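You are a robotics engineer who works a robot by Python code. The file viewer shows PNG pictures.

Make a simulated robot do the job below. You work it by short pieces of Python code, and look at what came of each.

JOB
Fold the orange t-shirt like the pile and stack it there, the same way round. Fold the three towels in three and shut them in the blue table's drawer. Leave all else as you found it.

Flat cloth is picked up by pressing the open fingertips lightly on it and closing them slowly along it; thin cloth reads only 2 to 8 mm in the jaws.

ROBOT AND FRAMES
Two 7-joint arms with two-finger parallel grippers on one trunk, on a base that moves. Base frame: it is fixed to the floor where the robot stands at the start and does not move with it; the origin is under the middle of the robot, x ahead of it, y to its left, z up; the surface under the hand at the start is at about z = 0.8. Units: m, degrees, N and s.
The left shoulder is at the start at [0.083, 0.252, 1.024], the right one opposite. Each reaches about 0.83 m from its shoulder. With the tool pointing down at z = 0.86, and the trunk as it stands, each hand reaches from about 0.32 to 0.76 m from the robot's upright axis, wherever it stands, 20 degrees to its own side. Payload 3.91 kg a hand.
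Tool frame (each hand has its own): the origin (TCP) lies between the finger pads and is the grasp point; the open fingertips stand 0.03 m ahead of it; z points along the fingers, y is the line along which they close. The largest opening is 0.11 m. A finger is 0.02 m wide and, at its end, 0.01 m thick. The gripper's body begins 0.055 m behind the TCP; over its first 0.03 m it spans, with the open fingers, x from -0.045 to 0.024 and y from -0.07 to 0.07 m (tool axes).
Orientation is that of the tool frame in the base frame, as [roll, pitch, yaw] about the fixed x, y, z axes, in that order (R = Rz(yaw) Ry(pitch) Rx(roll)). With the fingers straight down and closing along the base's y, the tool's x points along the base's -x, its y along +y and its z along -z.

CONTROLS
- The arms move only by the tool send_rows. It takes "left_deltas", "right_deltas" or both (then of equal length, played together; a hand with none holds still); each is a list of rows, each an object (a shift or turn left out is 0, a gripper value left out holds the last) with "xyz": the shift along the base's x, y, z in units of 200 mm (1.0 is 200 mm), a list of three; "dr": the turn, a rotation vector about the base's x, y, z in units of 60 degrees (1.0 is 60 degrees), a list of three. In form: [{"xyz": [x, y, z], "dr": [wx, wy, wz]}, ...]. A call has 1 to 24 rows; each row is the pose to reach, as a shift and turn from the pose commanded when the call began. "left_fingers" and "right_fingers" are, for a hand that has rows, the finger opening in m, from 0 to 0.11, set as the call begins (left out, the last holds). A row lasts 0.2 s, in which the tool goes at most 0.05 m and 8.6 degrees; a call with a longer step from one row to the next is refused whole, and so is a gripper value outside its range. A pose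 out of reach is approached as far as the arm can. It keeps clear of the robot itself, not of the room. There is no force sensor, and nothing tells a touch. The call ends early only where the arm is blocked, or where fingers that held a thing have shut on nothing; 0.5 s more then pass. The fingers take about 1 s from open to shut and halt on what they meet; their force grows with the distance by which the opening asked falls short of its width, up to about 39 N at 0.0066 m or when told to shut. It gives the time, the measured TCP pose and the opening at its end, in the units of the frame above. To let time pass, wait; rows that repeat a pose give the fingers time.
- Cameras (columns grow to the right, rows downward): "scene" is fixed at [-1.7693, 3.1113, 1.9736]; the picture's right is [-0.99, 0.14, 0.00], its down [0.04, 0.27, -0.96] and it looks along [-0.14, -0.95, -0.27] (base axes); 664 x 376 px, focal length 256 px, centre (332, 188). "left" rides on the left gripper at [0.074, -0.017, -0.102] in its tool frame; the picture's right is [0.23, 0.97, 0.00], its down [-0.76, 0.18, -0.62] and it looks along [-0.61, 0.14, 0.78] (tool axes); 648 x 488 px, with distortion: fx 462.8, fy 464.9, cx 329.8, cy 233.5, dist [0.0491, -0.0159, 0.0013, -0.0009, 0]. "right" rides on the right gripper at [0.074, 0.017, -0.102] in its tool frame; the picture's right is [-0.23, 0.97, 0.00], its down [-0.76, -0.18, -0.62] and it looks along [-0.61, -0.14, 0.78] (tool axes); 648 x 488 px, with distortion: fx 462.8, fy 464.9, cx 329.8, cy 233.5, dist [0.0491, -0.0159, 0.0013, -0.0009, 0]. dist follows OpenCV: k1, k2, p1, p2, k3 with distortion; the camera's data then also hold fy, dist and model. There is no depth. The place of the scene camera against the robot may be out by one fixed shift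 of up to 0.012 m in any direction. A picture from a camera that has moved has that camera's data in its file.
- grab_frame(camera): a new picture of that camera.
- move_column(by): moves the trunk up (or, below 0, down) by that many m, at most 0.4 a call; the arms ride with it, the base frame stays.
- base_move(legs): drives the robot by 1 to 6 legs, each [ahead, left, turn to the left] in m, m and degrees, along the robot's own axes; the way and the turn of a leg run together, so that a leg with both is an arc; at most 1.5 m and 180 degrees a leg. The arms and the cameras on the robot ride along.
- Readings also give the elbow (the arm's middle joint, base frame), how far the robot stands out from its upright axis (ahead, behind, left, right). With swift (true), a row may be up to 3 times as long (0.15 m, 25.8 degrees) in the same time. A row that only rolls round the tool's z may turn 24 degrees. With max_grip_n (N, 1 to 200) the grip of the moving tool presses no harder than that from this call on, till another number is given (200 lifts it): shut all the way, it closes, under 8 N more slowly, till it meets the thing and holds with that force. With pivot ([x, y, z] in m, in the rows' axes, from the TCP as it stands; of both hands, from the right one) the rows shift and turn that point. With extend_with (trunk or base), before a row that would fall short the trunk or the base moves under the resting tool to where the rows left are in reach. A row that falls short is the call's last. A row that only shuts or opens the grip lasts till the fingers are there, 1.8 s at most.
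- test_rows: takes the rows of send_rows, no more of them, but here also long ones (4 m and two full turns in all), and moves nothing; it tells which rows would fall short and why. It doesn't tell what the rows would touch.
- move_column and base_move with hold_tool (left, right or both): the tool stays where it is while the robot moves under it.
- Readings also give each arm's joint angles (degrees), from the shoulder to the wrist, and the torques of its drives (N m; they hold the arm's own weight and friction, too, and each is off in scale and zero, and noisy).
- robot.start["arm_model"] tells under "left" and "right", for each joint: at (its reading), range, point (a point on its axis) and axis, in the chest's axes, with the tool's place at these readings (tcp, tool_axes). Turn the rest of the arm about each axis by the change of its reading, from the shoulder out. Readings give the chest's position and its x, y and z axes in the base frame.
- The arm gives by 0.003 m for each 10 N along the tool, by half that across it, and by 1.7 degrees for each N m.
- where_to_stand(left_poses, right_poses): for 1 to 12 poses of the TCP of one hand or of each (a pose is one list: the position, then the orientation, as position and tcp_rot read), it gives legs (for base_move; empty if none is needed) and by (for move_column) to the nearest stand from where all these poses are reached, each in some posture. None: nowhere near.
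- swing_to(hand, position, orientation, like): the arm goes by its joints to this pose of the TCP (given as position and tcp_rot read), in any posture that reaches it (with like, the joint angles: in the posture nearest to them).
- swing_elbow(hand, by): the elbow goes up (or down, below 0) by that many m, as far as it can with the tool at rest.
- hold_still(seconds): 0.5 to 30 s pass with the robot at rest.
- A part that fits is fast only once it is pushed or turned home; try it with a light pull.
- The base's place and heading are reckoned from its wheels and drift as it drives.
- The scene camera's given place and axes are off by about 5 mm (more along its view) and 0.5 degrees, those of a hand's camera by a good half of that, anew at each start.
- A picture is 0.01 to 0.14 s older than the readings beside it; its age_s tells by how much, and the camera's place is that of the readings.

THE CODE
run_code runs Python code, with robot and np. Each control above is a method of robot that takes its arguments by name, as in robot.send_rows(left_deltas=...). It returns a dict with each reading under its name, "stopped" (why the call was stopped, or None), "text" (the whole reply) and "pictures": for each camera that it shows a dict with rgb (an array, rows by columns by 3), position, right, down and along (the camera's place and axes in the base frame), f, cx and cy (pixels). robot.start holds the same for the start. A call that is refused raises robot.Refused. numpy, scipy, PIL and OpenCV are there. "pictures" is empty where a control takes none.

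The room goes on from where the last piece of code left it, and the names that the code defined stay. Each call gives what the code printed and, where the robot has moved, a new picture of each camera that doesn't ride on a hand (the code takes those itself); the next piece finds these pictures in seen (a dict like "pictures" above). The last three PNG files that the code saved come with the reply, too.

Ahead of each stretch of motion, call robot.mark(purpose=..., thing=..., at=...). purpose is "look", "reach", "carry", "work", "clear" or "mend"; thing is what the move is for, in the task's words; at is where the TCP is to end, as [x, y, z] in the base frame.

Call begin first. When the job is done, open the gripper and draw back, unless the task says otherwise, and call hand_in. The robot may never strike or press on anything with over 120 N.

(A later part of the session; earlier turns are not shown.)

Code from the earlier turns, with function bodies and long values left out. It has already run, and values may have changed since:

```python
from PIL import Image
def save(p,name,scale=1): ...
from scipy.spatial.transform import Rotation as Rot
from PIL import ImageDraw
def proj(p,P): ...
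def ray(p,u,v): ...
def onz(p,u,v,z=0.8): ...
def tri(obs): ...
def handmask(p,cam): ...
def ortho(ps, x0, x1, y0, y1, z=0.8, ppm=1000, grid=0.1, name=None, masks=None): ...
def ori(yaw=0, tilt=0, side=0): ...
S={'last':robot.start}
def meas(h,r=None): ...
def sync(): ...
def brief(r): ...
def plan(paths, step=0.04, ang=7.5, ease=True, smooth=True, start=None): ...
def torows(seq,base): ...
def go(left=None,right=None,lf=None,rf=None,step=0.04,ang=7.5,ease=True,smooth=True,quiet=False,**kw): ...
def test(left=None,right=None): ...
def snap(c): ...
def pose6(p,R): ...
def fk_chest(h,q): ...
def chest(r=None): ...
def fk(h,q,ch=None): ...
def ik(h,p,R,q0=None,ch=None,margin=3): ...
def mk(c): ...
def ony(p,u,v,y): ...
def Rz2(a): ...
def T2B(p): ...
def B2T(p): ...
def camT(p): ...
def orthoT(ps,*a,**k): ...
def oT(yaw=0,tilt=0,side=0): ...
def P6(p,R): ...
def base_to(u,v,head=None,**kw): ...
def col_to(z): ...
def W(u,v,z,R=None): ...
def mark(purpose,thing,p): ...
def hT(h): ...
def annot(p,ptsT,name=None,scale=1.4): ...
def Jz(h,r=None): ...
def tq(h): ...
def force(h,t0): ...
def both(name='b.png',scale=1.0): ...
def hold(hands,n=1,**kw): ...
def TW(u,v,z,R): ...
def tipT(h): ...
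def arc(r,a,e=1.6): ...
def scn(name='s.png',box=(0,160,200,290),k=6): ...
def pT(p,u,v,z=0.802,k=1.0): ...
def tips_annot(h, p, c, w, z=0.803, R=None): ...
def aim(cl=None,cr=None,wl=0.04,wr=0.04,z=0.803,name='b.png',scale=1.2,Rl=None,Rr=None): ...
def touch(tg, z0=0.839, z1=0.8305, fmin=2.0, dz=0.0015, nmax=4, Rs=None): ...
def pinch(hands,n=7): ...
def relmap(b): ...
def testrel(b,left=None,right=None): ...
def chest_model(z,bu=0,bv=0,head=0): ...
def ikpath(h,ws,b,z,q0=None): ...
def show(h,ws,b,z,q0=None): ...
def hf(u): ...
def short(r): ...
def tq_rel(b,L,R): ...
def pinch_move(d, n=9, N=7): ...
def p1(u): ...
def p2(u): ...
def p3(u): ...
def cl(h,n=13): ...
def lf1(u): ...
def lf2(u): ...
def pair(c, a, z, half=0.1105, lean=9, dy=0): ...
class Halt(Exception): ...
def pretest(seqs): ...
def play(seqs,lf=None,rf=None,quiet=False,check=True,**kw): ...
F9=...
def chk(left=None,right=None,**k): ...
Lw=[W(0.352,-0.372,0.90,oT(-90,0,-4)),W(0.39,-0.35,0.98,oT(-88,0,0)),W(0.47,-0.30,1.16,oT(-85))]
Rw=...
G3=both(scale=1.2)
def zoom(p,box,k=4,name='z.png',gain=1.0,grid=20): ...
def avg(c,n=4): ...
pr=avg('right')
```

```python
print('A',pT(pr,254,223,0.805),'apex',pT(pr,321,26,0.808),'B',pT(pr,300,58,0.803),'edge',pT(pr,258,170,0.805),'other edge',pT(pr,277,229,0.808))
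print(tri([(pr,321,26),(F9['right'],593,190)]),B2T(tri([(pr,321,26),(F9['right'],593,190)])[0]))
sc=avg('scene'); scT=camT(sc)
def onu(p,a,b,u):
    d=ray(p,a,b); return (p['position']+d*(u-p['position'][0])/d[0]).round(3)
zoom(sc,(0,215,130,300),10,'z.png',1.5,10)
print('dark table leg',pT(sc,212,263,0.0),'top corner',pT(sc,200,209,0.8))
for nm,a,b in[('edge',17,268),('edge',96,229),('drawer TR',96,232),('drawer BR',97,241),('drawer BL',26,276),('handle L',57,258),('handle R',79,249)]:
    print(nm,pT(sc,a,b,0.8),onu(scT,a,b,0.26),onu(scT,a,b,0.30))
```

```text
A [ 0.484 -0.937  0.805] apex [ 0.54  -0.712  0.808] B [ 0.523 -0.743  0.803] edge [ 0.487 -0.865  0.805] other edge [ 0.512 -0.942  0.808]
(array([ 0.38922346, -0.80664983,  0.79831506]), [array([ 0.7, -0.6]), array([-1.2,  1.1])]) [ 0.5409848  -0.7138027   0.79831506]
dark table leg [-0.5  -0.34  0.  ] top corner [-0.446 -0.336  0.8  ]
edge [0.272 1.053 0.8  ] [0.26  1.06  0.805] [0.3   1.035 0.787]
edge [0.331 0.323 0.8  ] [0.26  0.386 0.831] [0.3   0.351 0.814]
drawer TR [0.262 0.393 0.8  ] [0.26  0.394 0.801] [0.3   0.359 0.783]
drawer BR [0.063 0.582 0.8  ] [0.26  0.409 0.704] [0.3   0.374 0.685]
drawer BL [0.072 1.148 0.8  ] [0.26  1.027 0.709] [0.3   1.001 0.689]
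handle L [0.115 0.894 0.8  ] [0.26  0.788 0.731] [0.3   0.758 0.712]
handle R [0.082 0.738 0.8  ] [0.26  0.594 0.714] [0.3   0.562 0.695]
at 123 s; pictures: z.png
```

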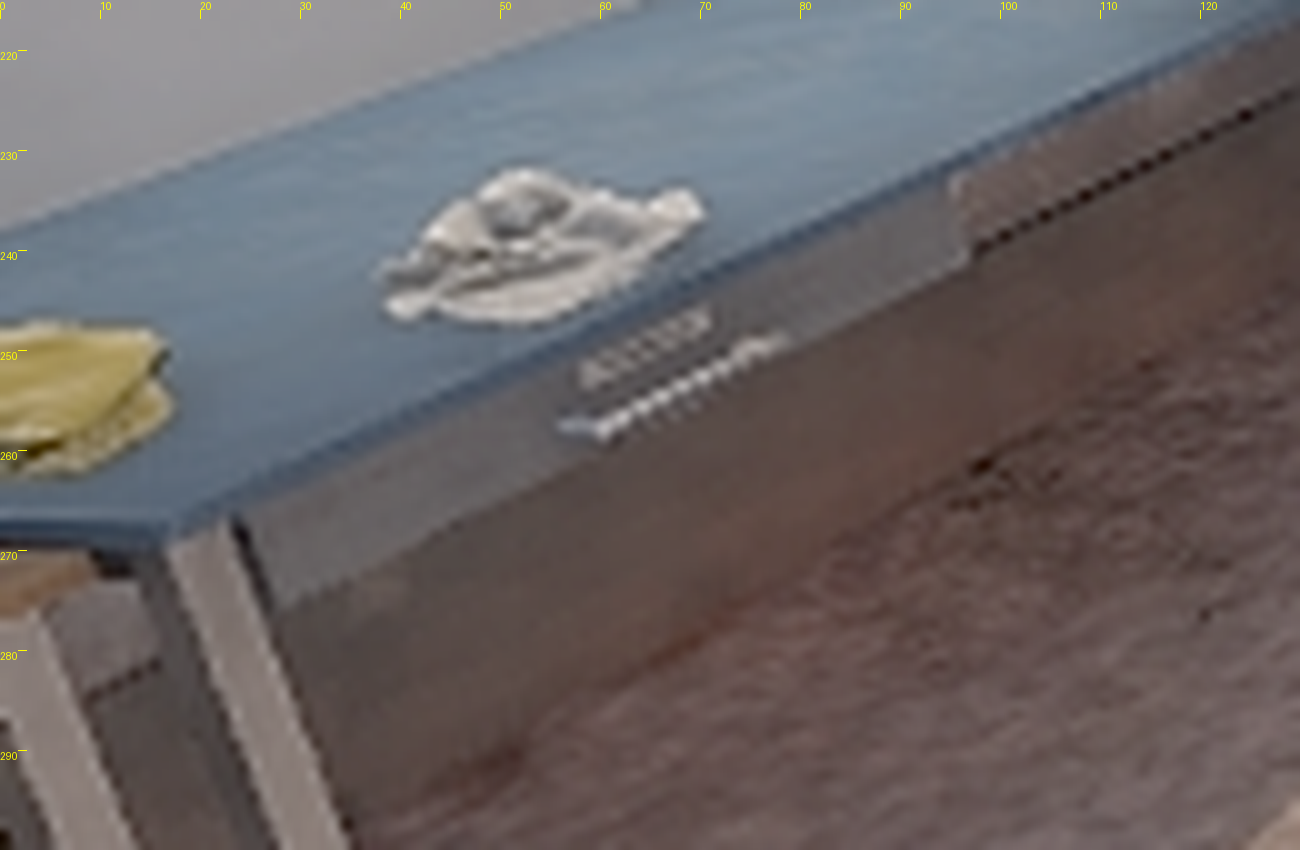

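```python
for a,b in[(250,237),(330,238),(400,239),(470,241)]: print('wall foot',pT(sc,a,b,0.0))
gr=[0.498,-0.915]
Rw=[W(0.51,-0.82,1.03,oT(10)),W(*gr,0.88,oT(90))]
for q,e1,e2 in ikpath('right',Rw+[W(*gr,0.83,oT(90))],(0.031,-0.482,0.3),1.185):
    print(q,e1,B2T(fk('right',q)[2][3]).round(3))
print(B2T(S['last']['right_elbow']),S['last']['stands out'])
chk(right=Rw,ang=12)
zoom(sc,(150,180,330,290),6,'z.png',1.3,10);
```

```text
wall foot [-0.738 -1.148  0.   ]
wall foot [-2.09 -1.19  0.  ]
wall foot [-3.254 -1.221  0.   ]
wall foot [-4.383 -1.216  0.   ]
[114.6  60.6 -88.5 103.5  93.3 -94.7  33.3] 0.0 [ 0.273 -1.01   1.186]
[101.6  68.7 -97.5  96.5  85.  -75.  -61. ] 0.0 [ 0.229 -1.034  1.146]
[ 96.7  66.2 -99.5  92.8  83.1 -68.6 -61.3] 0.0 [ 0.238 -1.028  1.129]
[ 0.34400113 -0.93148271  1.2509    ] [0.55, 0.28, 0.52, 0.52]
None
at 123 s; pictures: scene, z.png
```

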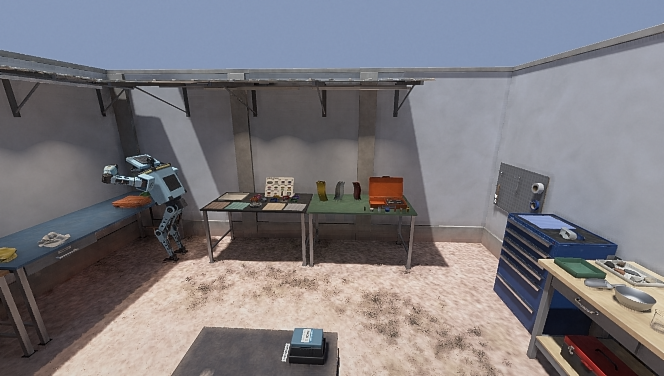

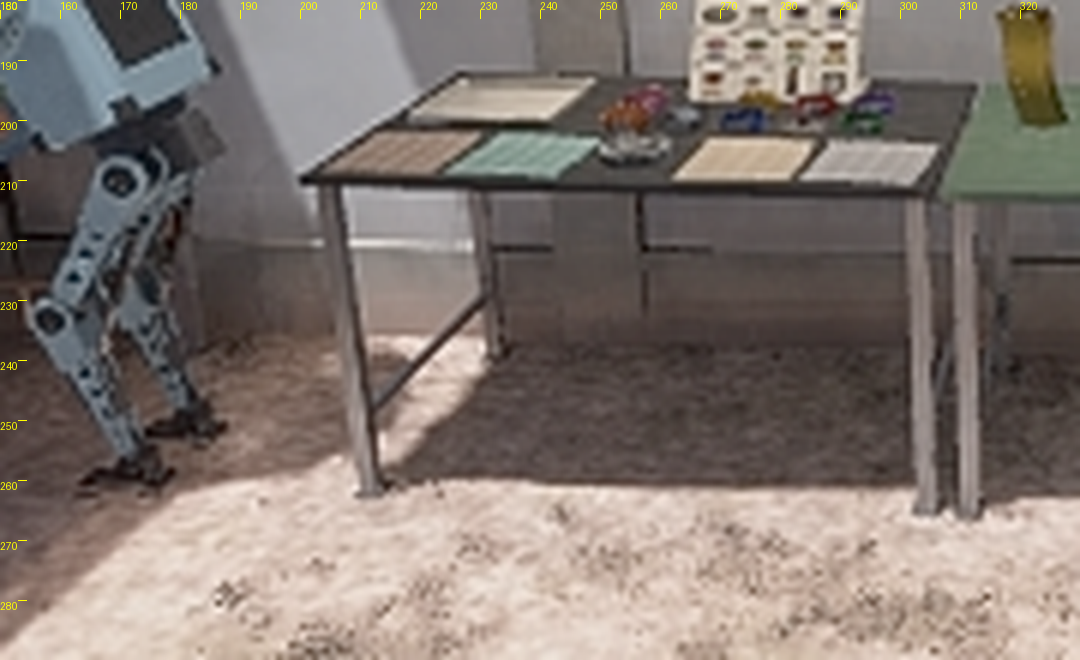

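```python
print('table corner by scene',pT(sc,178.7,192.3,0.8))
mark('reach','corner of the green towel',[*gr,0.832])
go(right=Rw,rf=0.036,ang=12,swift=True)
print(B2T(S['last']['right_elbow']),S['last']['stands out'])
H1=aim(None,gr,wr=0.036)
```

```text
table corner by scene [ 0.311 -1.049  0.8  ]
t=126.6 stopped=None
 left p=[0.4011, -0.3865, 1.1603] rot=[-179.9, 0.1, 83.4] w=0.0603 q=[133.4, 41.1, -85.8, 106.4, 110.5, -102.2, -17.4]
 right p=[0.3072, -0.9953, 0.88] rot=[179.7, 0.2, -101.4] w=0.0357 q=[98.2, 69.7, -90.0, 98.0, 83.4, -77.5, -60.6]
 base=[-0.0648, -0.4791, -11.1] chest=[-0.0338, -0.4869, 1.1842] trunk=[-0.437, 0.078]
[ 0.224477   -1.03688704  1.141     ] [0.52, 0.28, 0.52, 0.62]
at 127 s; pictures: scene, b.png
```

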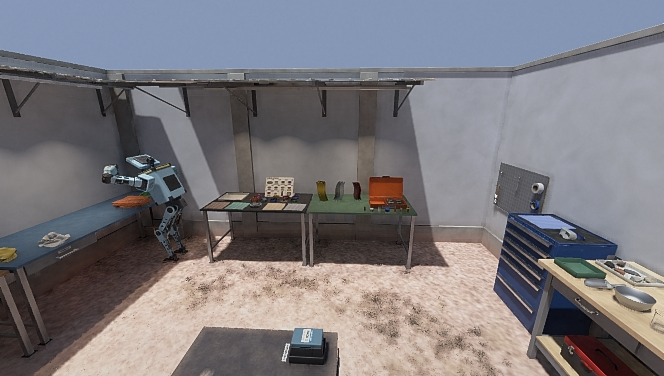

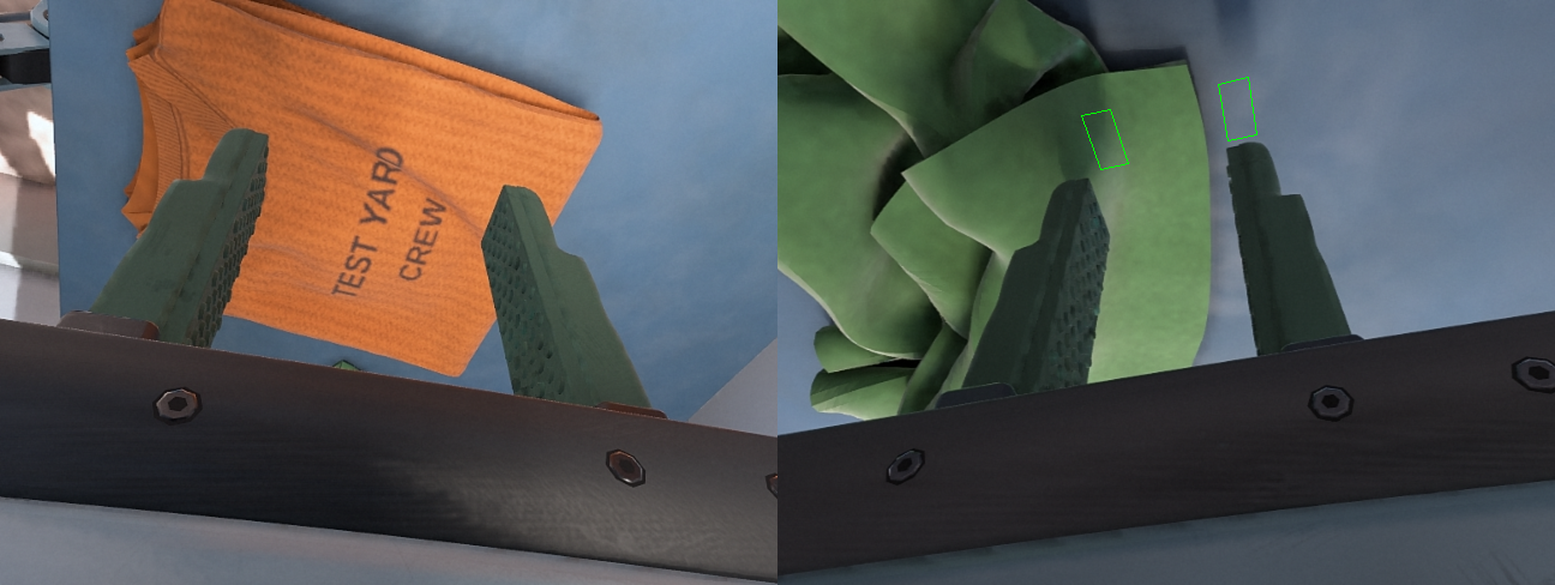

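```python
gr=[0.499,-0.917]
touch({'right':gr},z0=0.842,z1=0.8295,Rs={'right':oT(90,0,-4)},nmax=2)
pinch_move({'right':[0.012,0,0]},n=8,N=7.5)
H2=both('a.png',scale=1.2)
hold(['right'],1,rf=0,max_grip_n=200,quiet=True)
mark('carry','green towel to the free part of the table',[0.5,-0.1,1.42])
go(right=[W(0.512,-0.915,0.86),W(0.52,-0.9,0.93)],step=0.03)
H3=both(scale=1.2)
```

```text
right 0.8295 lag 0.0037 (array([ 1.7, -1.9,  3.5]), 5.1)
t=130.0 stopped=None
 left p=[0.4005, -0.3858, 1.1603] rot=[180.0, 0.2, 83.4] w=0.0603 q=[133.1, 41.1, -85.9, 106.4, 110.4, -102.1, -17.5]
 right p=[0.3205, -0.9991, 0.8338] rot=[-175.7, -0.1, -101.4] w=0.0104 q=[94.2, 67.4, -93.0, 94.6, 78.8, -67.3, -60.0]
 base=[-0.0648, -0.4791, -11.1] chest=[-0.0348, -0.4864, 1.1855] trunk=[-0.437, 0.078]
t=132.2 stopped=None
 left p=[0.4012, -0.3868, 1.1603] rot=[-179.9, 0.1, 83.4] w=0.0603 q=[133.1, 41.1, -85.9, 106.4, 110.4, -102.1, -17.5]
 right p=[0.3322, -0.9844, 0.9303] rot=[-176.2, 0.2, -101.4] w=0.0041 q=[101.8, 68.6, -86.4, 99.7, 83.2, -81.1, -58.3]
 base=[-0.0648, -0.4791, -11.1] chest=[-0.0343, -0.487, 1.1856] trunk=[-0.437, 0.078]
at 132 s; pictures: scene, a.png, b.png
```

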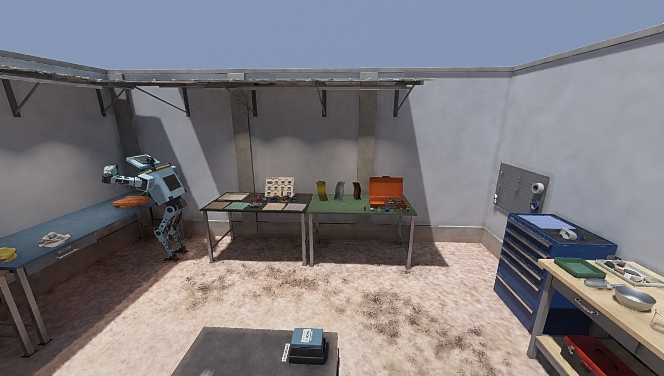

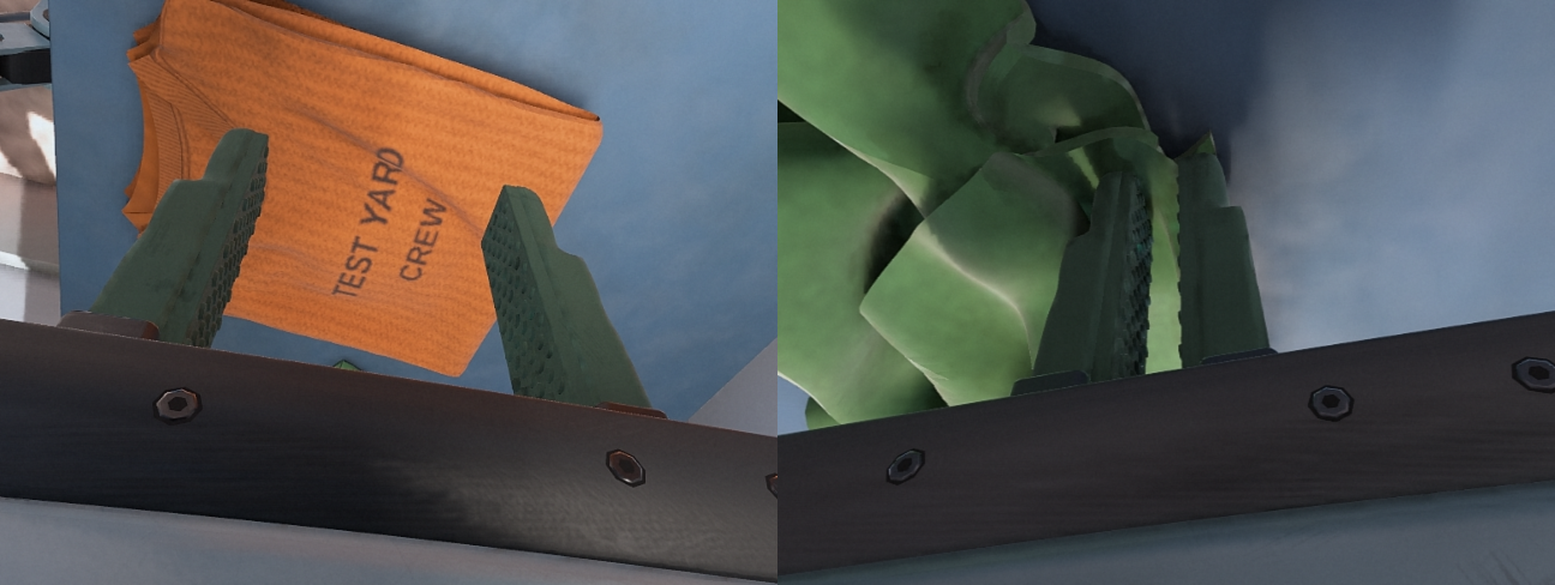

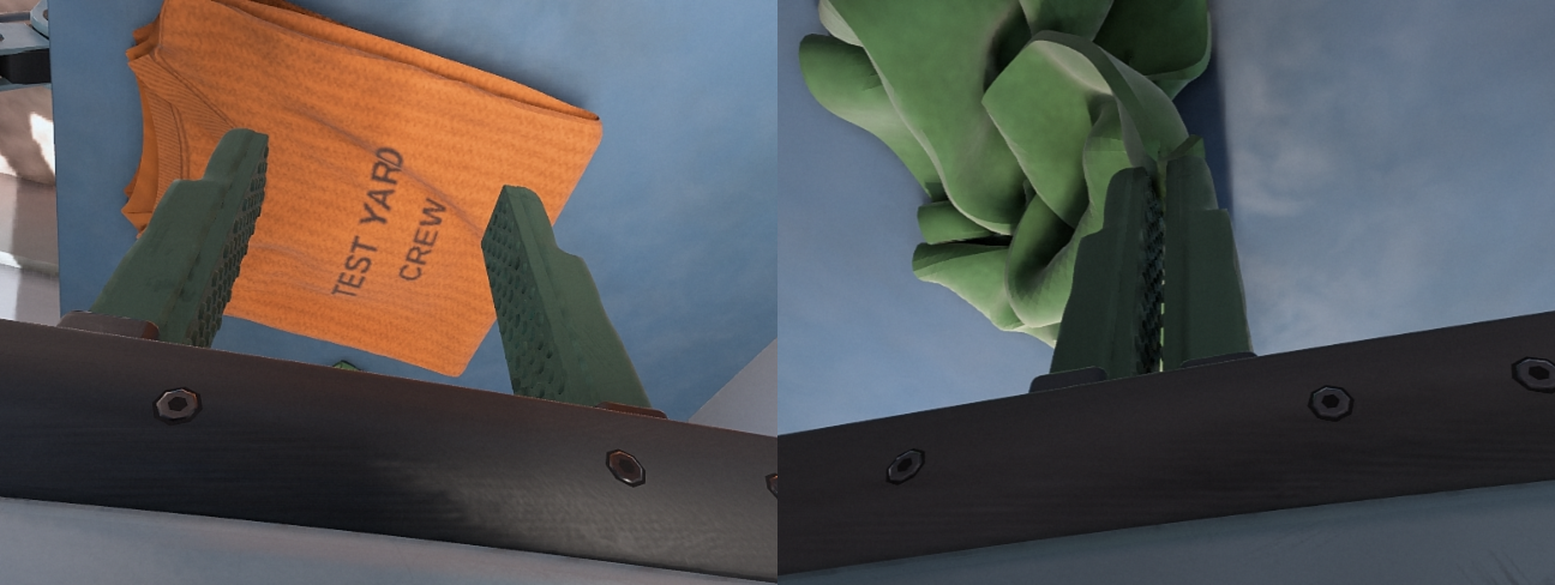

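```python
def onv(p,a,b,v):
    d=ray(p,a,b); return (p['position']+d*(v-p['position'][1])/d[1]).round(3)
print('side bracket foot',onv(scT,187,116,-1.19),'top',onv(scT,185,88,-1.19),'strut end',onu(scT,135,87,onv(scT,187,116,-1.19)[0]))
for a,b,c,d in[(17,116,38,84),(103,116,124,90)]:
    f=onu(scT,a,b,1.12); print('back bracket foot',f,'strut end',onv(scT,c,d,f[1]))
zoom(sc,(0,60,220,160),6,'z.png',1.3,10);
for z,ln in[(1.40,-55),(1.46,-65),(1.50,-75)]:
    chk(right=[TW(0.53,-0.87,1.1,oT(90,0,-15)),TW(0.56,-0.82,z,oT(90,0,ln))])
```

```text
side bracket foot [ 0.075 -1.19   1.968] top [ 0.042 -1.19   2.364] strut end [ 0.075 -0.287  2.288]
back bracket foot [1.12  0.101 1.97 ] strut end [0.78  0.101 2.281]
back bracket foot [ 1.12  -0.884  1.968] strut end [ 0.727 -0.884  2.313]
None
None
None
at 132 s; pictures: scene, z.png
```

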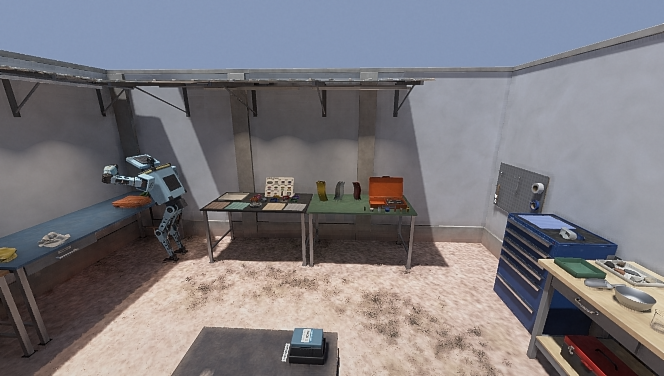

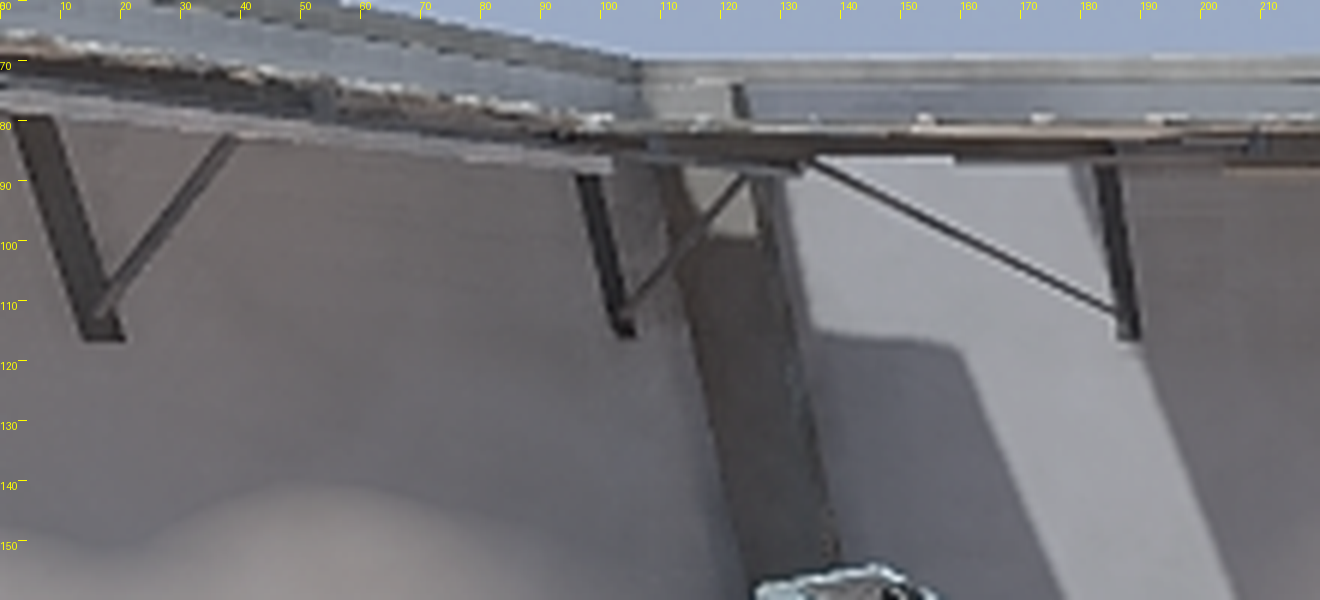

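```python
Rw=[TW(0.53,-0.88,1.1,oT(90,0,-18)),TW(0.58,-0.83,1.50,oT(90,0,-72))]
Lw=[W(0.47,-0.29,1.15,oT(-80,15)),W(0.50,-0.30,1.12,oT(-72,55))]
if chk(Lw,Rw):
    go(left=Lw,right=Rw,step=0.04)
    print(B2T(S['last']['right_elbow']),S['last']['stands out'])
    H4=both(scale=1.2); scn(box=(60,120,220,240),k=7);
```

```text
None
t=135.9 stopped=None
 left p=[0.4311, -0.3927, 1.1203] rot=[-179.8, 55.0, 97.0] w=0.0603 q=[108.3, 66.6, -75.5, 117.5, 116.4, -49.4, -27.8]
 right p=[0.377, -0.9216, 1.5094] rot=[-108.1, -0.2, -101.4] w=0.0038 q=[147.9, 51.3, -63.1, 90.1, 67.8, -87.4, -56.0]
 base=[-0.0648, -0.4791, -11.1] chest=[-0.0339, -0.487, 1.1848] trunk=[-0.437, 0.078]
[ 0.2635492  -0.97820643  1.3208    ] [0.55, 0.28, 0.62, 0.57]
at 136 s; pictures: scene, b.png, s.png
```

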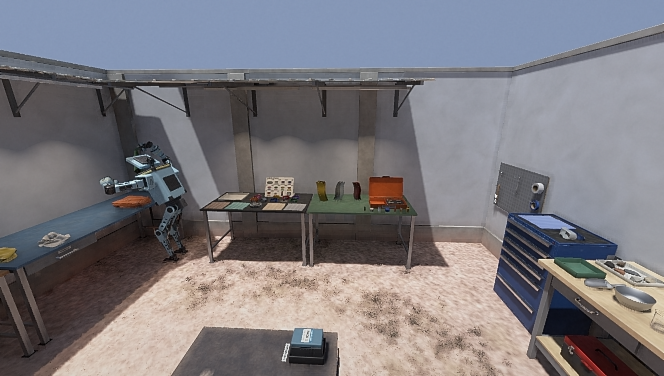

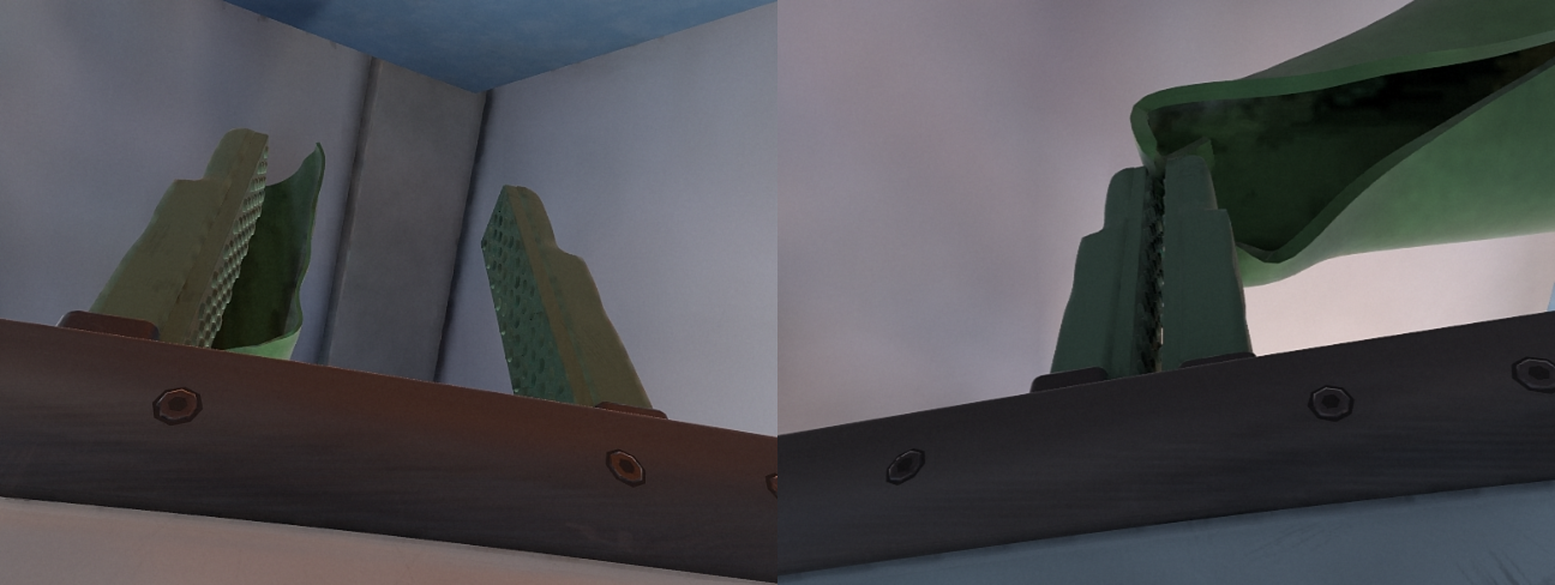

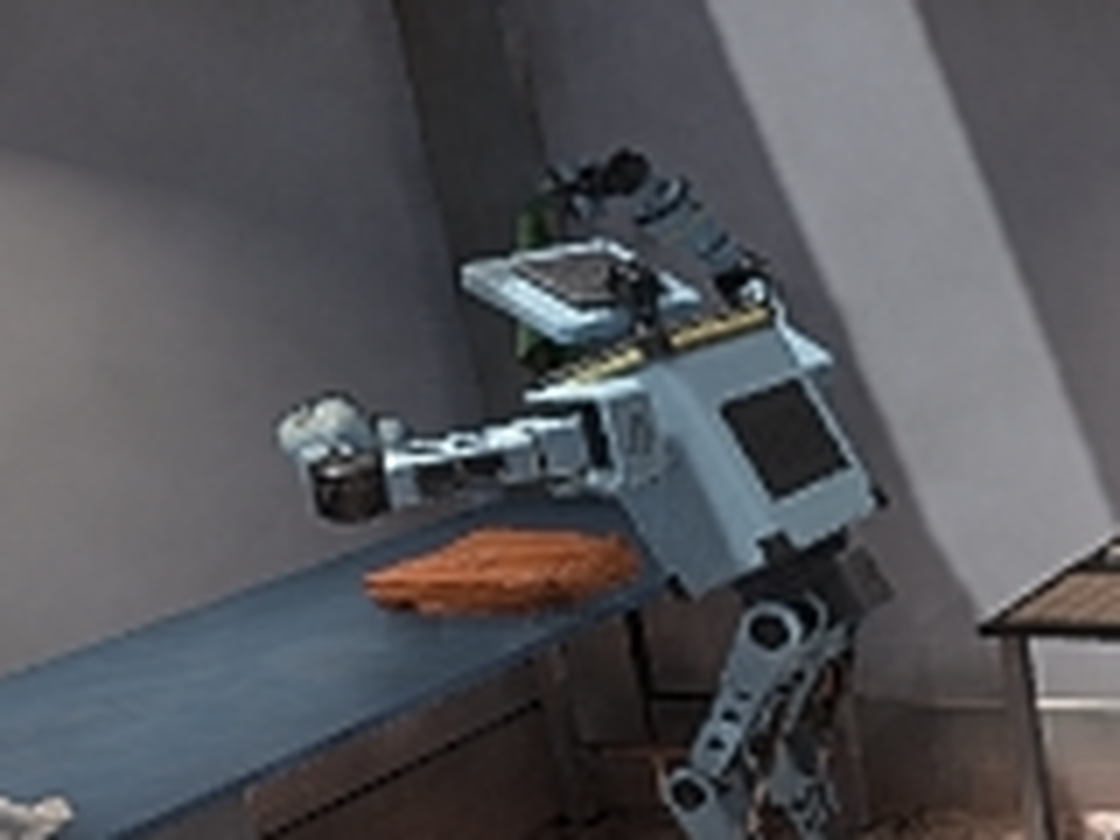

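```python
low=onv(camT(H4['left']),320/1.2,143/1.2,-0.83); print('lowest',low)
if low[2]>0.9:
    base_to(0.0,0.12)
    print(tipT('left'),tipT('right'),S['last']['right_grip_width'])
    Rw=[TW(0.58,0.0,1.40,oT(110,0,-65))]
    Lw=[W(0.42,0.38,1.14,oT(-68,55))]
    chk(Lw,Rw)
```

```text
lowest [ 0.633 -0.83   1.012]
base T [-0.001  0.122  0.   ] -12.0 None
[0.4778 0.2789 1.103 ] [ 0.5432 -0.2287  1.5001] 0.0038
None
at 145 s; pictures: scene
```

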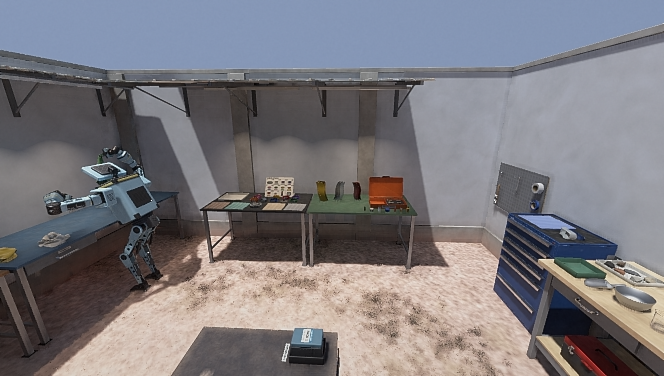

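```python
mark('reach','second corner of the green towel',[0.55,0.05,1.1])
Rw=[TW(0.58,0.0,1.36,oT(90,0,-60))]
Lw=[W(0.42,0.36,1.12,oT(-72,55))]
go(left=Lw,right=Rw,lf=0.09,step=0.03)
def up(p,name='l.png',k=2,gain=1.3,box=(60,0,560,340)):
    # the hand picture turned upright, with its own pixel numbers
    a=p['rgb'][box[1]:box[3],box[0]:box[2]].astype(float); a=np.clip(255*(a/255)**(1/gain),0,255).astype(np.uint8)[::-1,::-1]
    im=Image.fromarray(a).resize((int(a.shape[1]*k),int(a.shape[0]*k)),Image.LANCZOS); d=ImageDraw.Draw(im)
    for x in range(-(-box[0]//20)*20,box[2],20): X=(box[2]-1-x)*k; d.text((X,0),str(x),fill=(255,255,0)); d.line([(X,10),(X,18)],fill=(255,255,0))
    for y in range(-(-box[1]//20)*20,box[3],20): Y=(box[3]-1-y)*k; d.text((0,Y),str(y),fill=(255,255,0)); d.line([(18,Y),(26,Y)],fill=(255,255,0))
    im.save(name); return im
I1=avg('left'); up(I1,k=2.5)
s1=avg('scene'); zoom(s1,(50,140,150,240),10,'s.png',1.4,10); both();
```

```text
t=147.9 stopped=None
 left p=[0.483, 0.2697, 1.1203] rot=[-179.8, 55.0, 96.7] w=0.0902 q=[105.3, 80.9, -72.0, 124.7, 124.2, -51.6, -35.6]
 right p=[0.5434, -0.1092, 1.3742] rot=[-120.1, -0.1, -101.5] w=0.0038 q=[140.0, 28.1, -72.4, 97.3, 62.1, -94.0, -26.6]
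 base=[0.0234, 0.12, -12.0] chest=[0.0549, 0.115, 1.1844] trunk=[-0.437, 0.078]
at 149 s; pictures: scene, l.png, s.png, b.png
```

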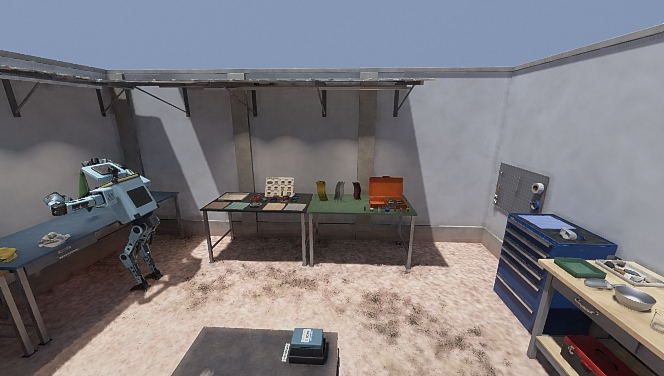

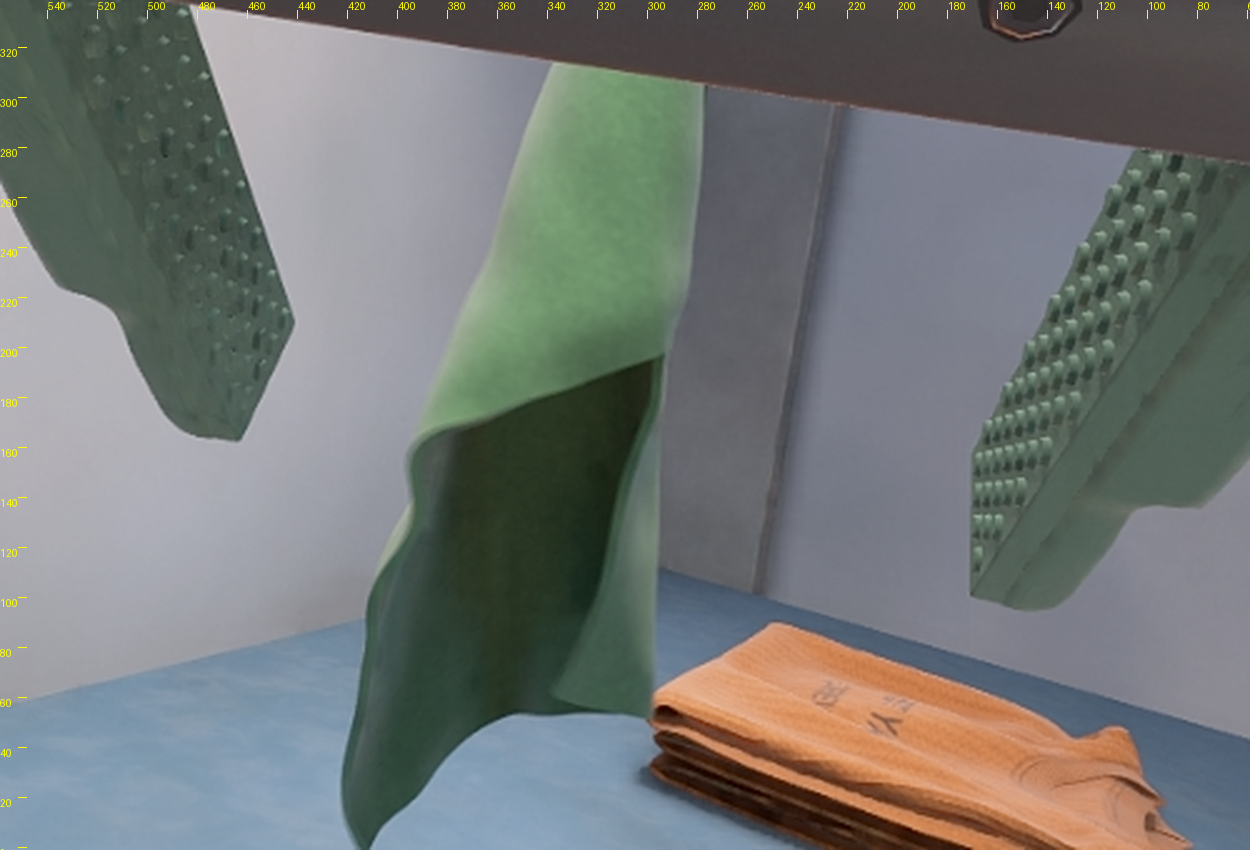

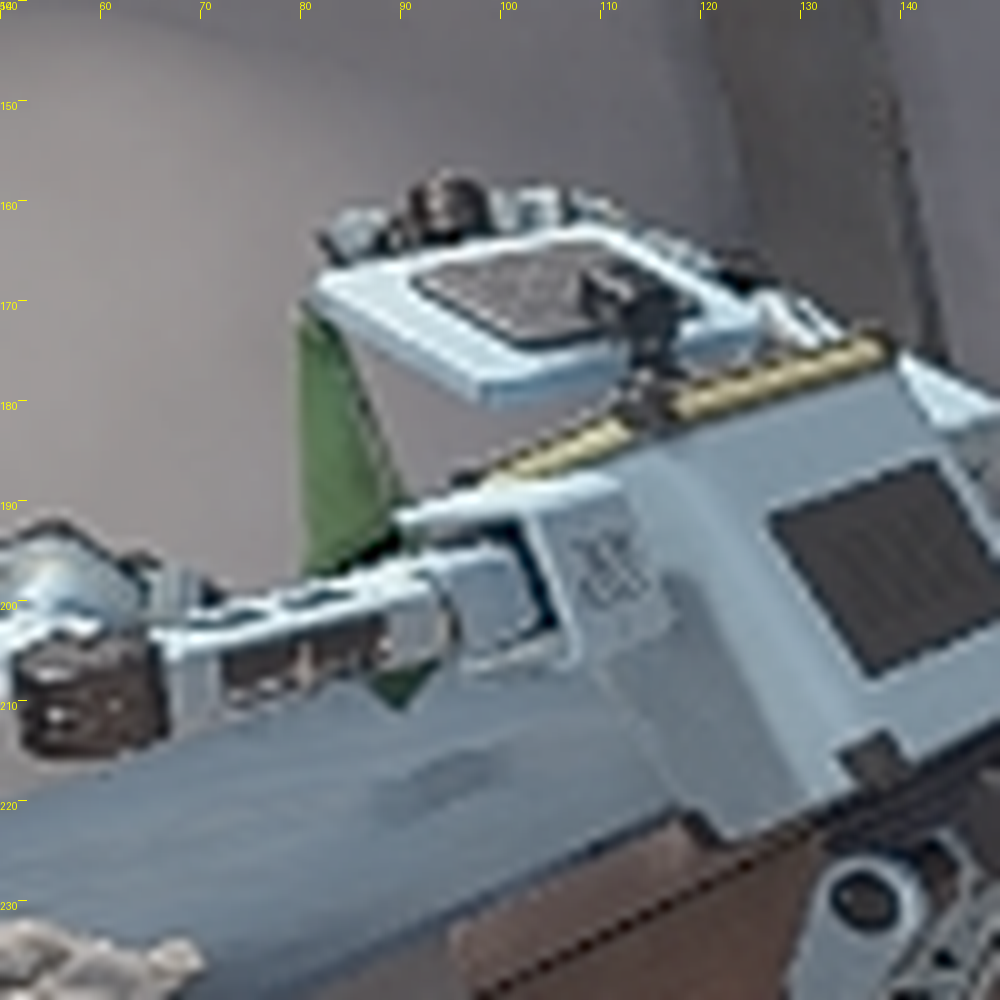

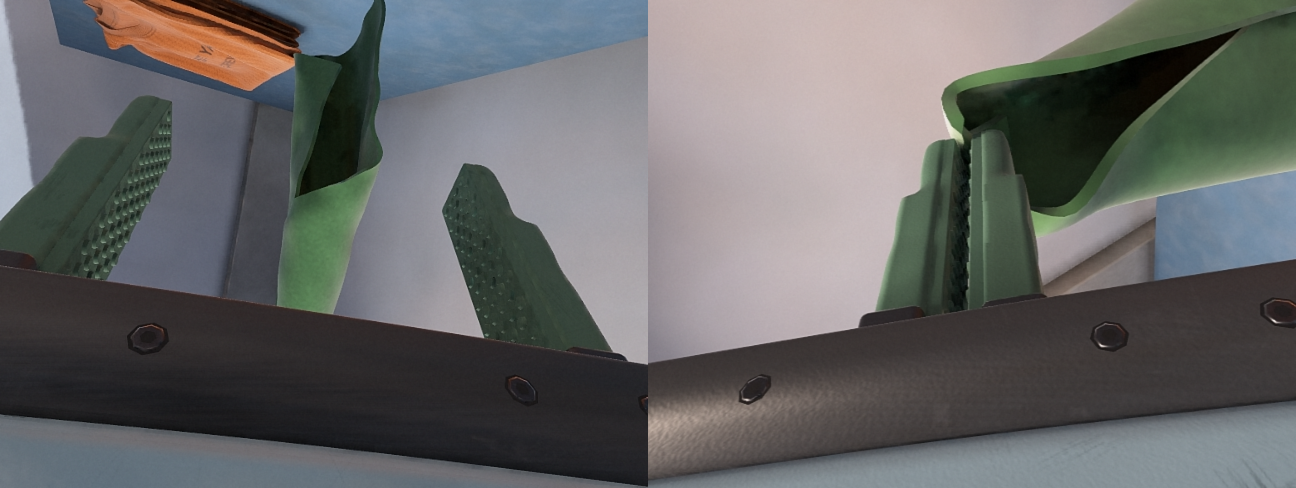

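```python
def lean(yaw,deg,head=0):
    # tool down with this yaw, then leaned so that the fingers point toward table heading 'head'
    ax=T2B([np.sin(np.radians(head)),-np.cos(np.radians(head)),0])
    return Rot.from_rotvec(ax*np.radians(deg))*oT(yaw)
print(np.degrees((lean(90,60)*oT(90,0,-60).inv()).magnitude()))
IT=camT(I1)
for v in(0.0,0.03,0.06): print('B',onv(IT,293,197,v),'D',onv(IT,338,62,v),'C',onv(IT,412,0,v))
Rw=[TW(0.60,0.0,1.37,lean(30,60))]
Lw=[W(0.45,0.25,1.12,oT(-56,58))]
go(left=Lw,right=Rw,step=0.025,ang=7)
I2=avg('left'); up(I2,k=2.5); both();
```

```text
1.5982089477441056e-14
B [0.545 0.    1.114] D [0.568 0.    0.961] C [0.645 0.    0.867]
B [0.534 0.03  1.114] D [0.555 0.03  0.971] C [0.627 0.03  0.883]
B [0.522 0.06  1.115] D [0.543 0.06  0.981] C [0.61  0.06  0.899]
t=153.9 stopped=None
 left p=[0.4906, 0.1555, 1.1207] rot=[179.8, 58.0, 112.3] w=0.0902 q=[110.2, 63.4, -78.3, 132.7, 78.0, -41.9, 20.9]
 right p=[0.5623, -0.1129, 1.3847] rot=[-139.1, 48.3, -142.3] w=0.0035 q=[133.9, 24.1, -63.7, 91.7, 55.5, -97.7, 26.5]
 base=[0.0234, 0.12, -12.0] chest=[0.0545, 0.115, 1.185] trunk=[-0.437, 0.078]
at 154 s; pictures: scene, l.png, b.png
```

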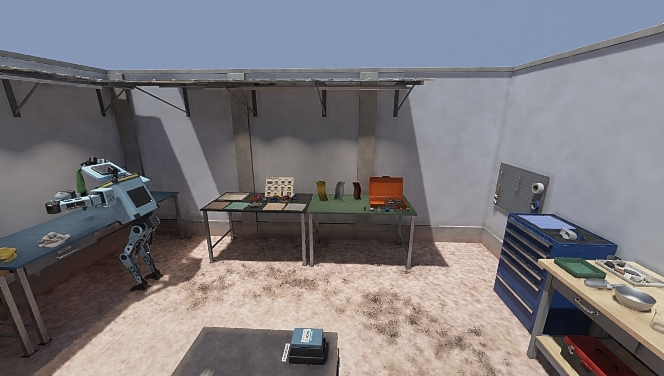

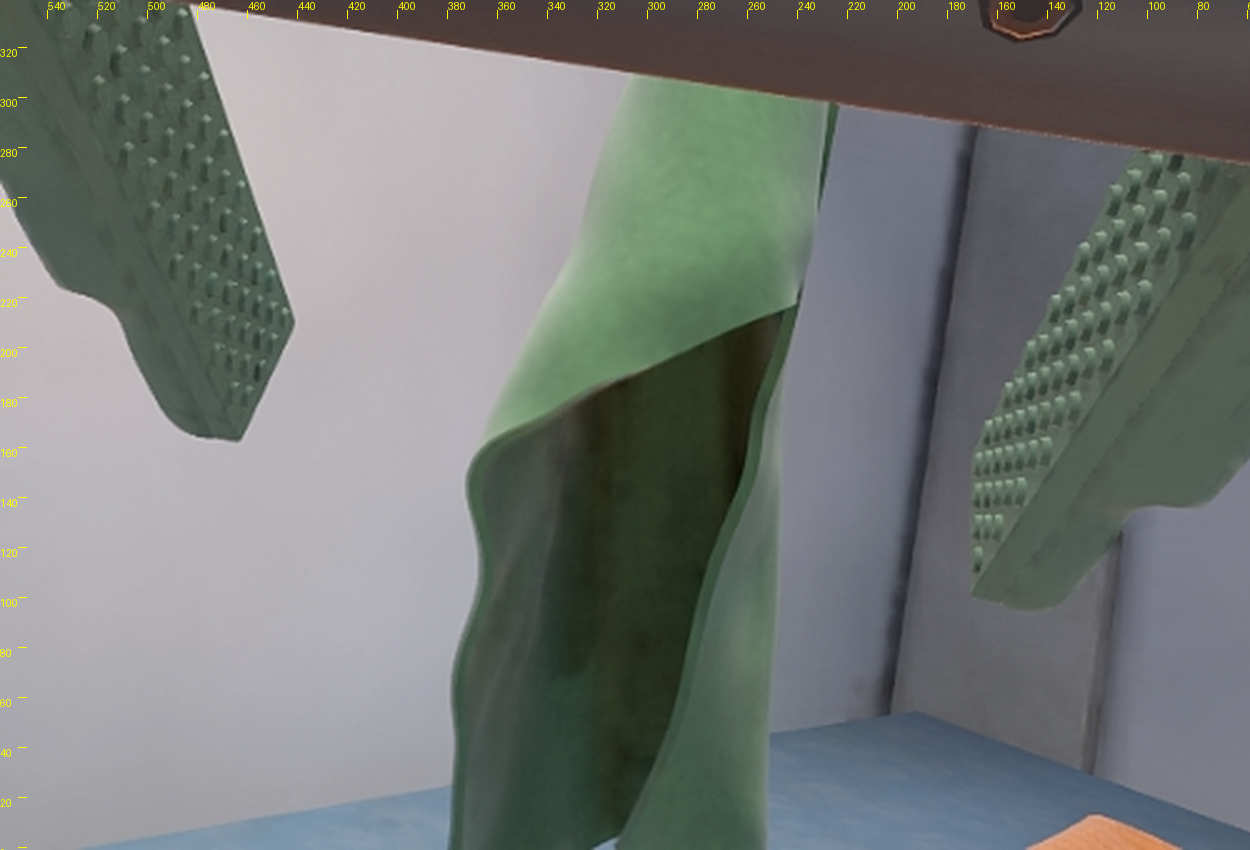

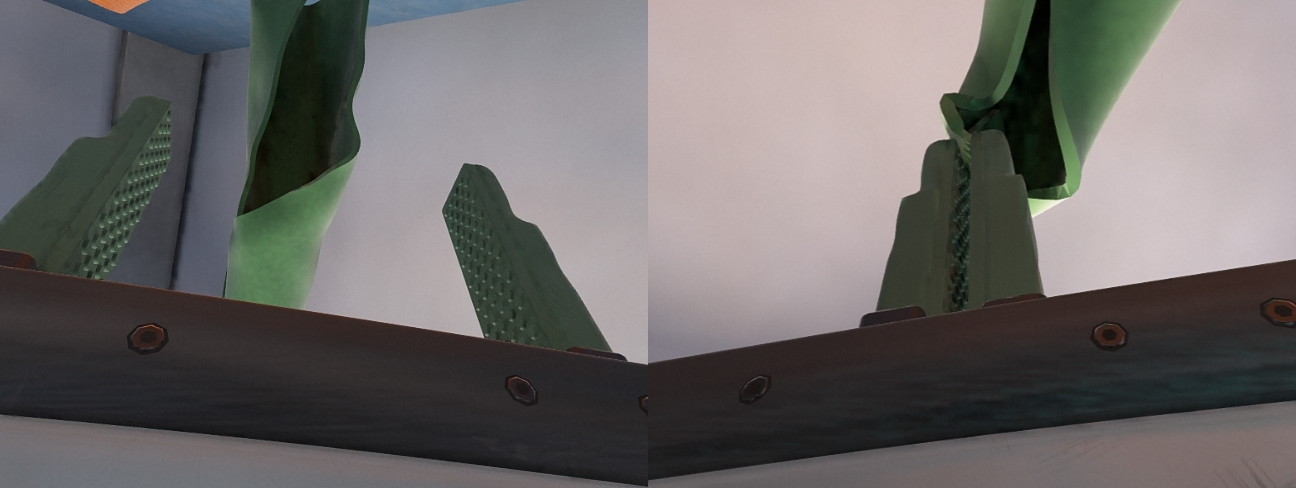

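```python
Rw=[TW(0.70,0.03,1.37,lean(30,60))]
Lw=[W(0.55,0.15,1.13,oT(-32,70))]
if chk(Lw,Rw):
    go(left=Lw,right=Rw,step=0.025,ang=7,lf=0.05)
    robot.hold_still(seconds=0.5)
    I3=avg('left'); up(I3,k=2.5)
    def shifted(p,d):
        q=dict(p); q['position']=p['position']+T2B(d); return q
    I2s=shifted(I2,[0.10,0.03,0])
```

```text
None
t=159.0 stopped=None
 left p=[0.5683, 0.0382, 1.1311] rot=[-179.6, 69.9, 137.0] w=0.0502 q=[102.9, 35.1, -75.5, 120.2, 29.0, -60.4, 63.1]
 right p=[0.6658, -0.104, 1.3847] rot=[-138.8, 48.7, -141.9] w=0.0035 q=[133.3, 12.0, -66.0, 64.6, 49.9, -84.3, 15.9]
 base=[0.0234, 0.12, -12.0] chest=[0.0547, 0.115, 1.1845] trunk=[-0.437, 0.078]
at 160 s; pictures: scene, l.png
```

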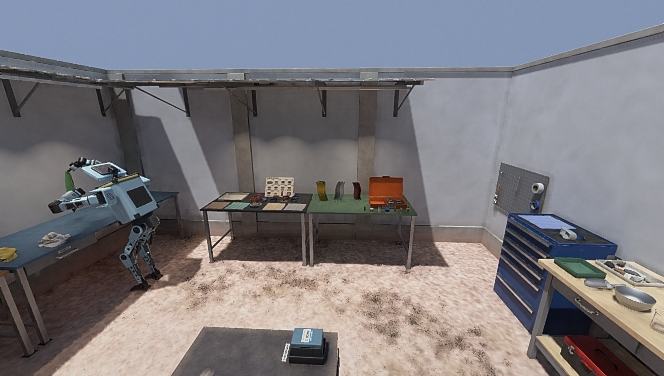

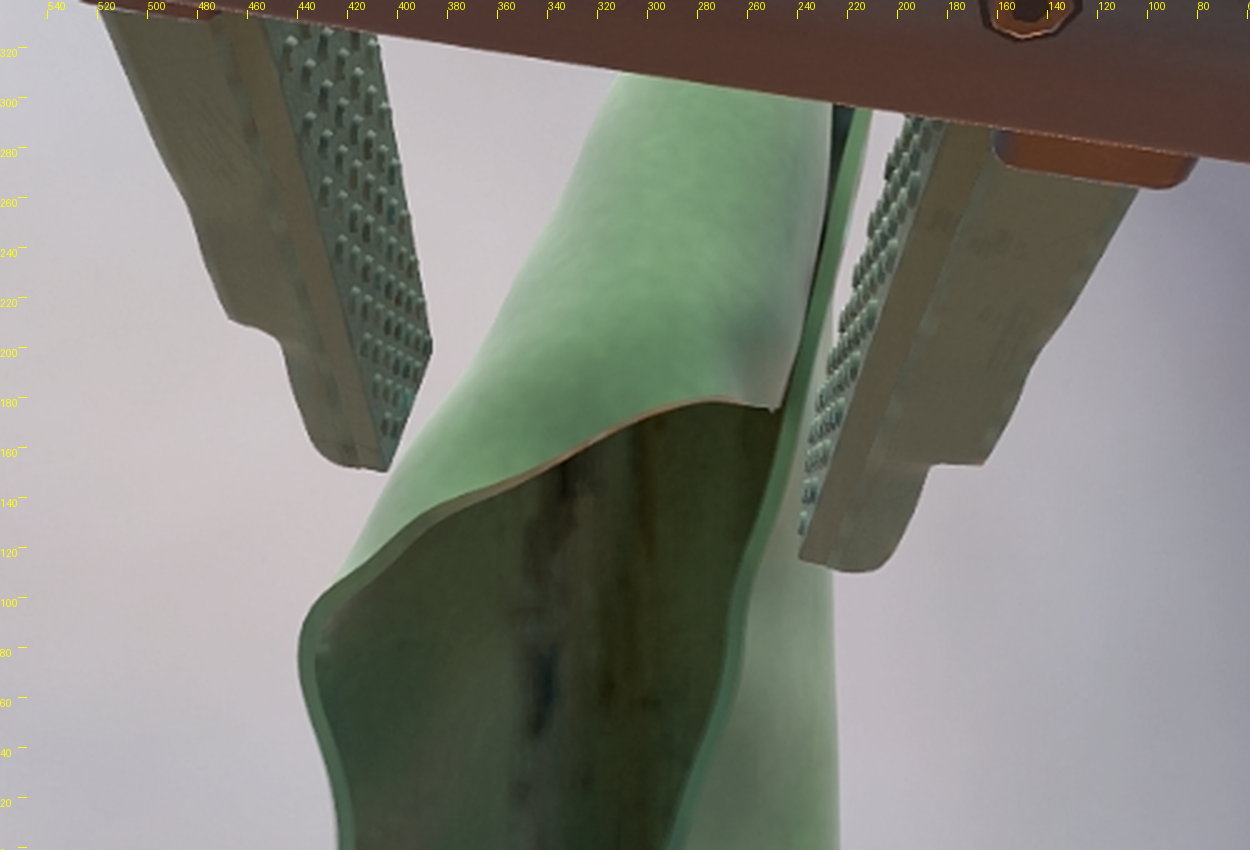

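```python
def dens(c,n=200):
    c=np.array(c,float); t=np.r_[0,np.cumsum(np.linalg.norm(np.diff(c,axis=0),axis=1))]; s=np.linspace(0,t[-1],n)
    return np.stack([np.interp(s,t,c[:,0]),np.interp(s,t,c[:,1])],1)
def curve3d(pa,ca,pb,cb):
    B=dens(cb)
    for a in ca:
        res=[tri([(pa,*a),(pb,*b)]) for b in B]; e=[np.abs(r[1]).sum() for r in res]; i=int(np.argmin(e))
        print(a,B[i].round(0),B2T(res[i][0]).round(3),round(e[i],1))
X,e=tri([(I2s,240,216),(I3,250,175)]); print('B',B2T(X),e)
curve3d(I3,[(270,179),(290,177),(310,169),(330,158),(350,147),(390,130),(430,100)],I2s,[(240,216),(260,210),(280,201),(300,193),(320,185),(340,173),(360,164),(370,152),(371,140)])
print('AD')
curve3d(I3,[(222,270),(234,220),(245,175),(262,110),(268,60),(285,10)],I2s,[(226,295),(233,255),(243,210),(253,180),(260,150),(275,110),(285,50),(300,15)])
print(B2T(I3['position']),tipT('left'),tipT('right'))
```

```text
B [0.66230997 0.04450264 1.15501745] [array([-1.6,  3.1]), array([ 1.9, -4.5])]
(270, 179) [240. 216.] [0.65  0.066 1.151] 6.8
(290, 177) [243. 215.] [0.644 0.081 1.147] 0.2
(310, 169) [259. 210.] [0.653 0.087 1.142] 0.1
(330, 158) [275. 203.] [0.662 0.093 1.134] 0.5
(350, 147) [291. 196.] [0.671 0.099 1.127] 0.2
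(390, 130) [322. 184.] [0.684 0.114 1.114] 0.1
(430, 100) [360. 164.] [0.708 0.124 1.094] 0.0
AD
(222, 270) [226. 295.] [0.671 0.029 1.226] 7.9
(234, 220) [232. 259.] [0.671 0.032 1.192] 0.5
(245, 175) [240. 225.] [0.67  0.034 1.161] 0.5
(262, 110) [253. 179.] [0.675 0.036 1.121] 1.1
(268, 60) [262. 146.] [0.681 0.03  1.093] 1.1
(285, 10) [273. 115.] [0.685 0.033 1.065] 0.4
[0.43739775 0.20000065 1.0973    ] [0.5734 0.1348 1.1208] [0.6993 0.0297 1.3698]
at 160 s; pictures: none, as the robot has not moved
```

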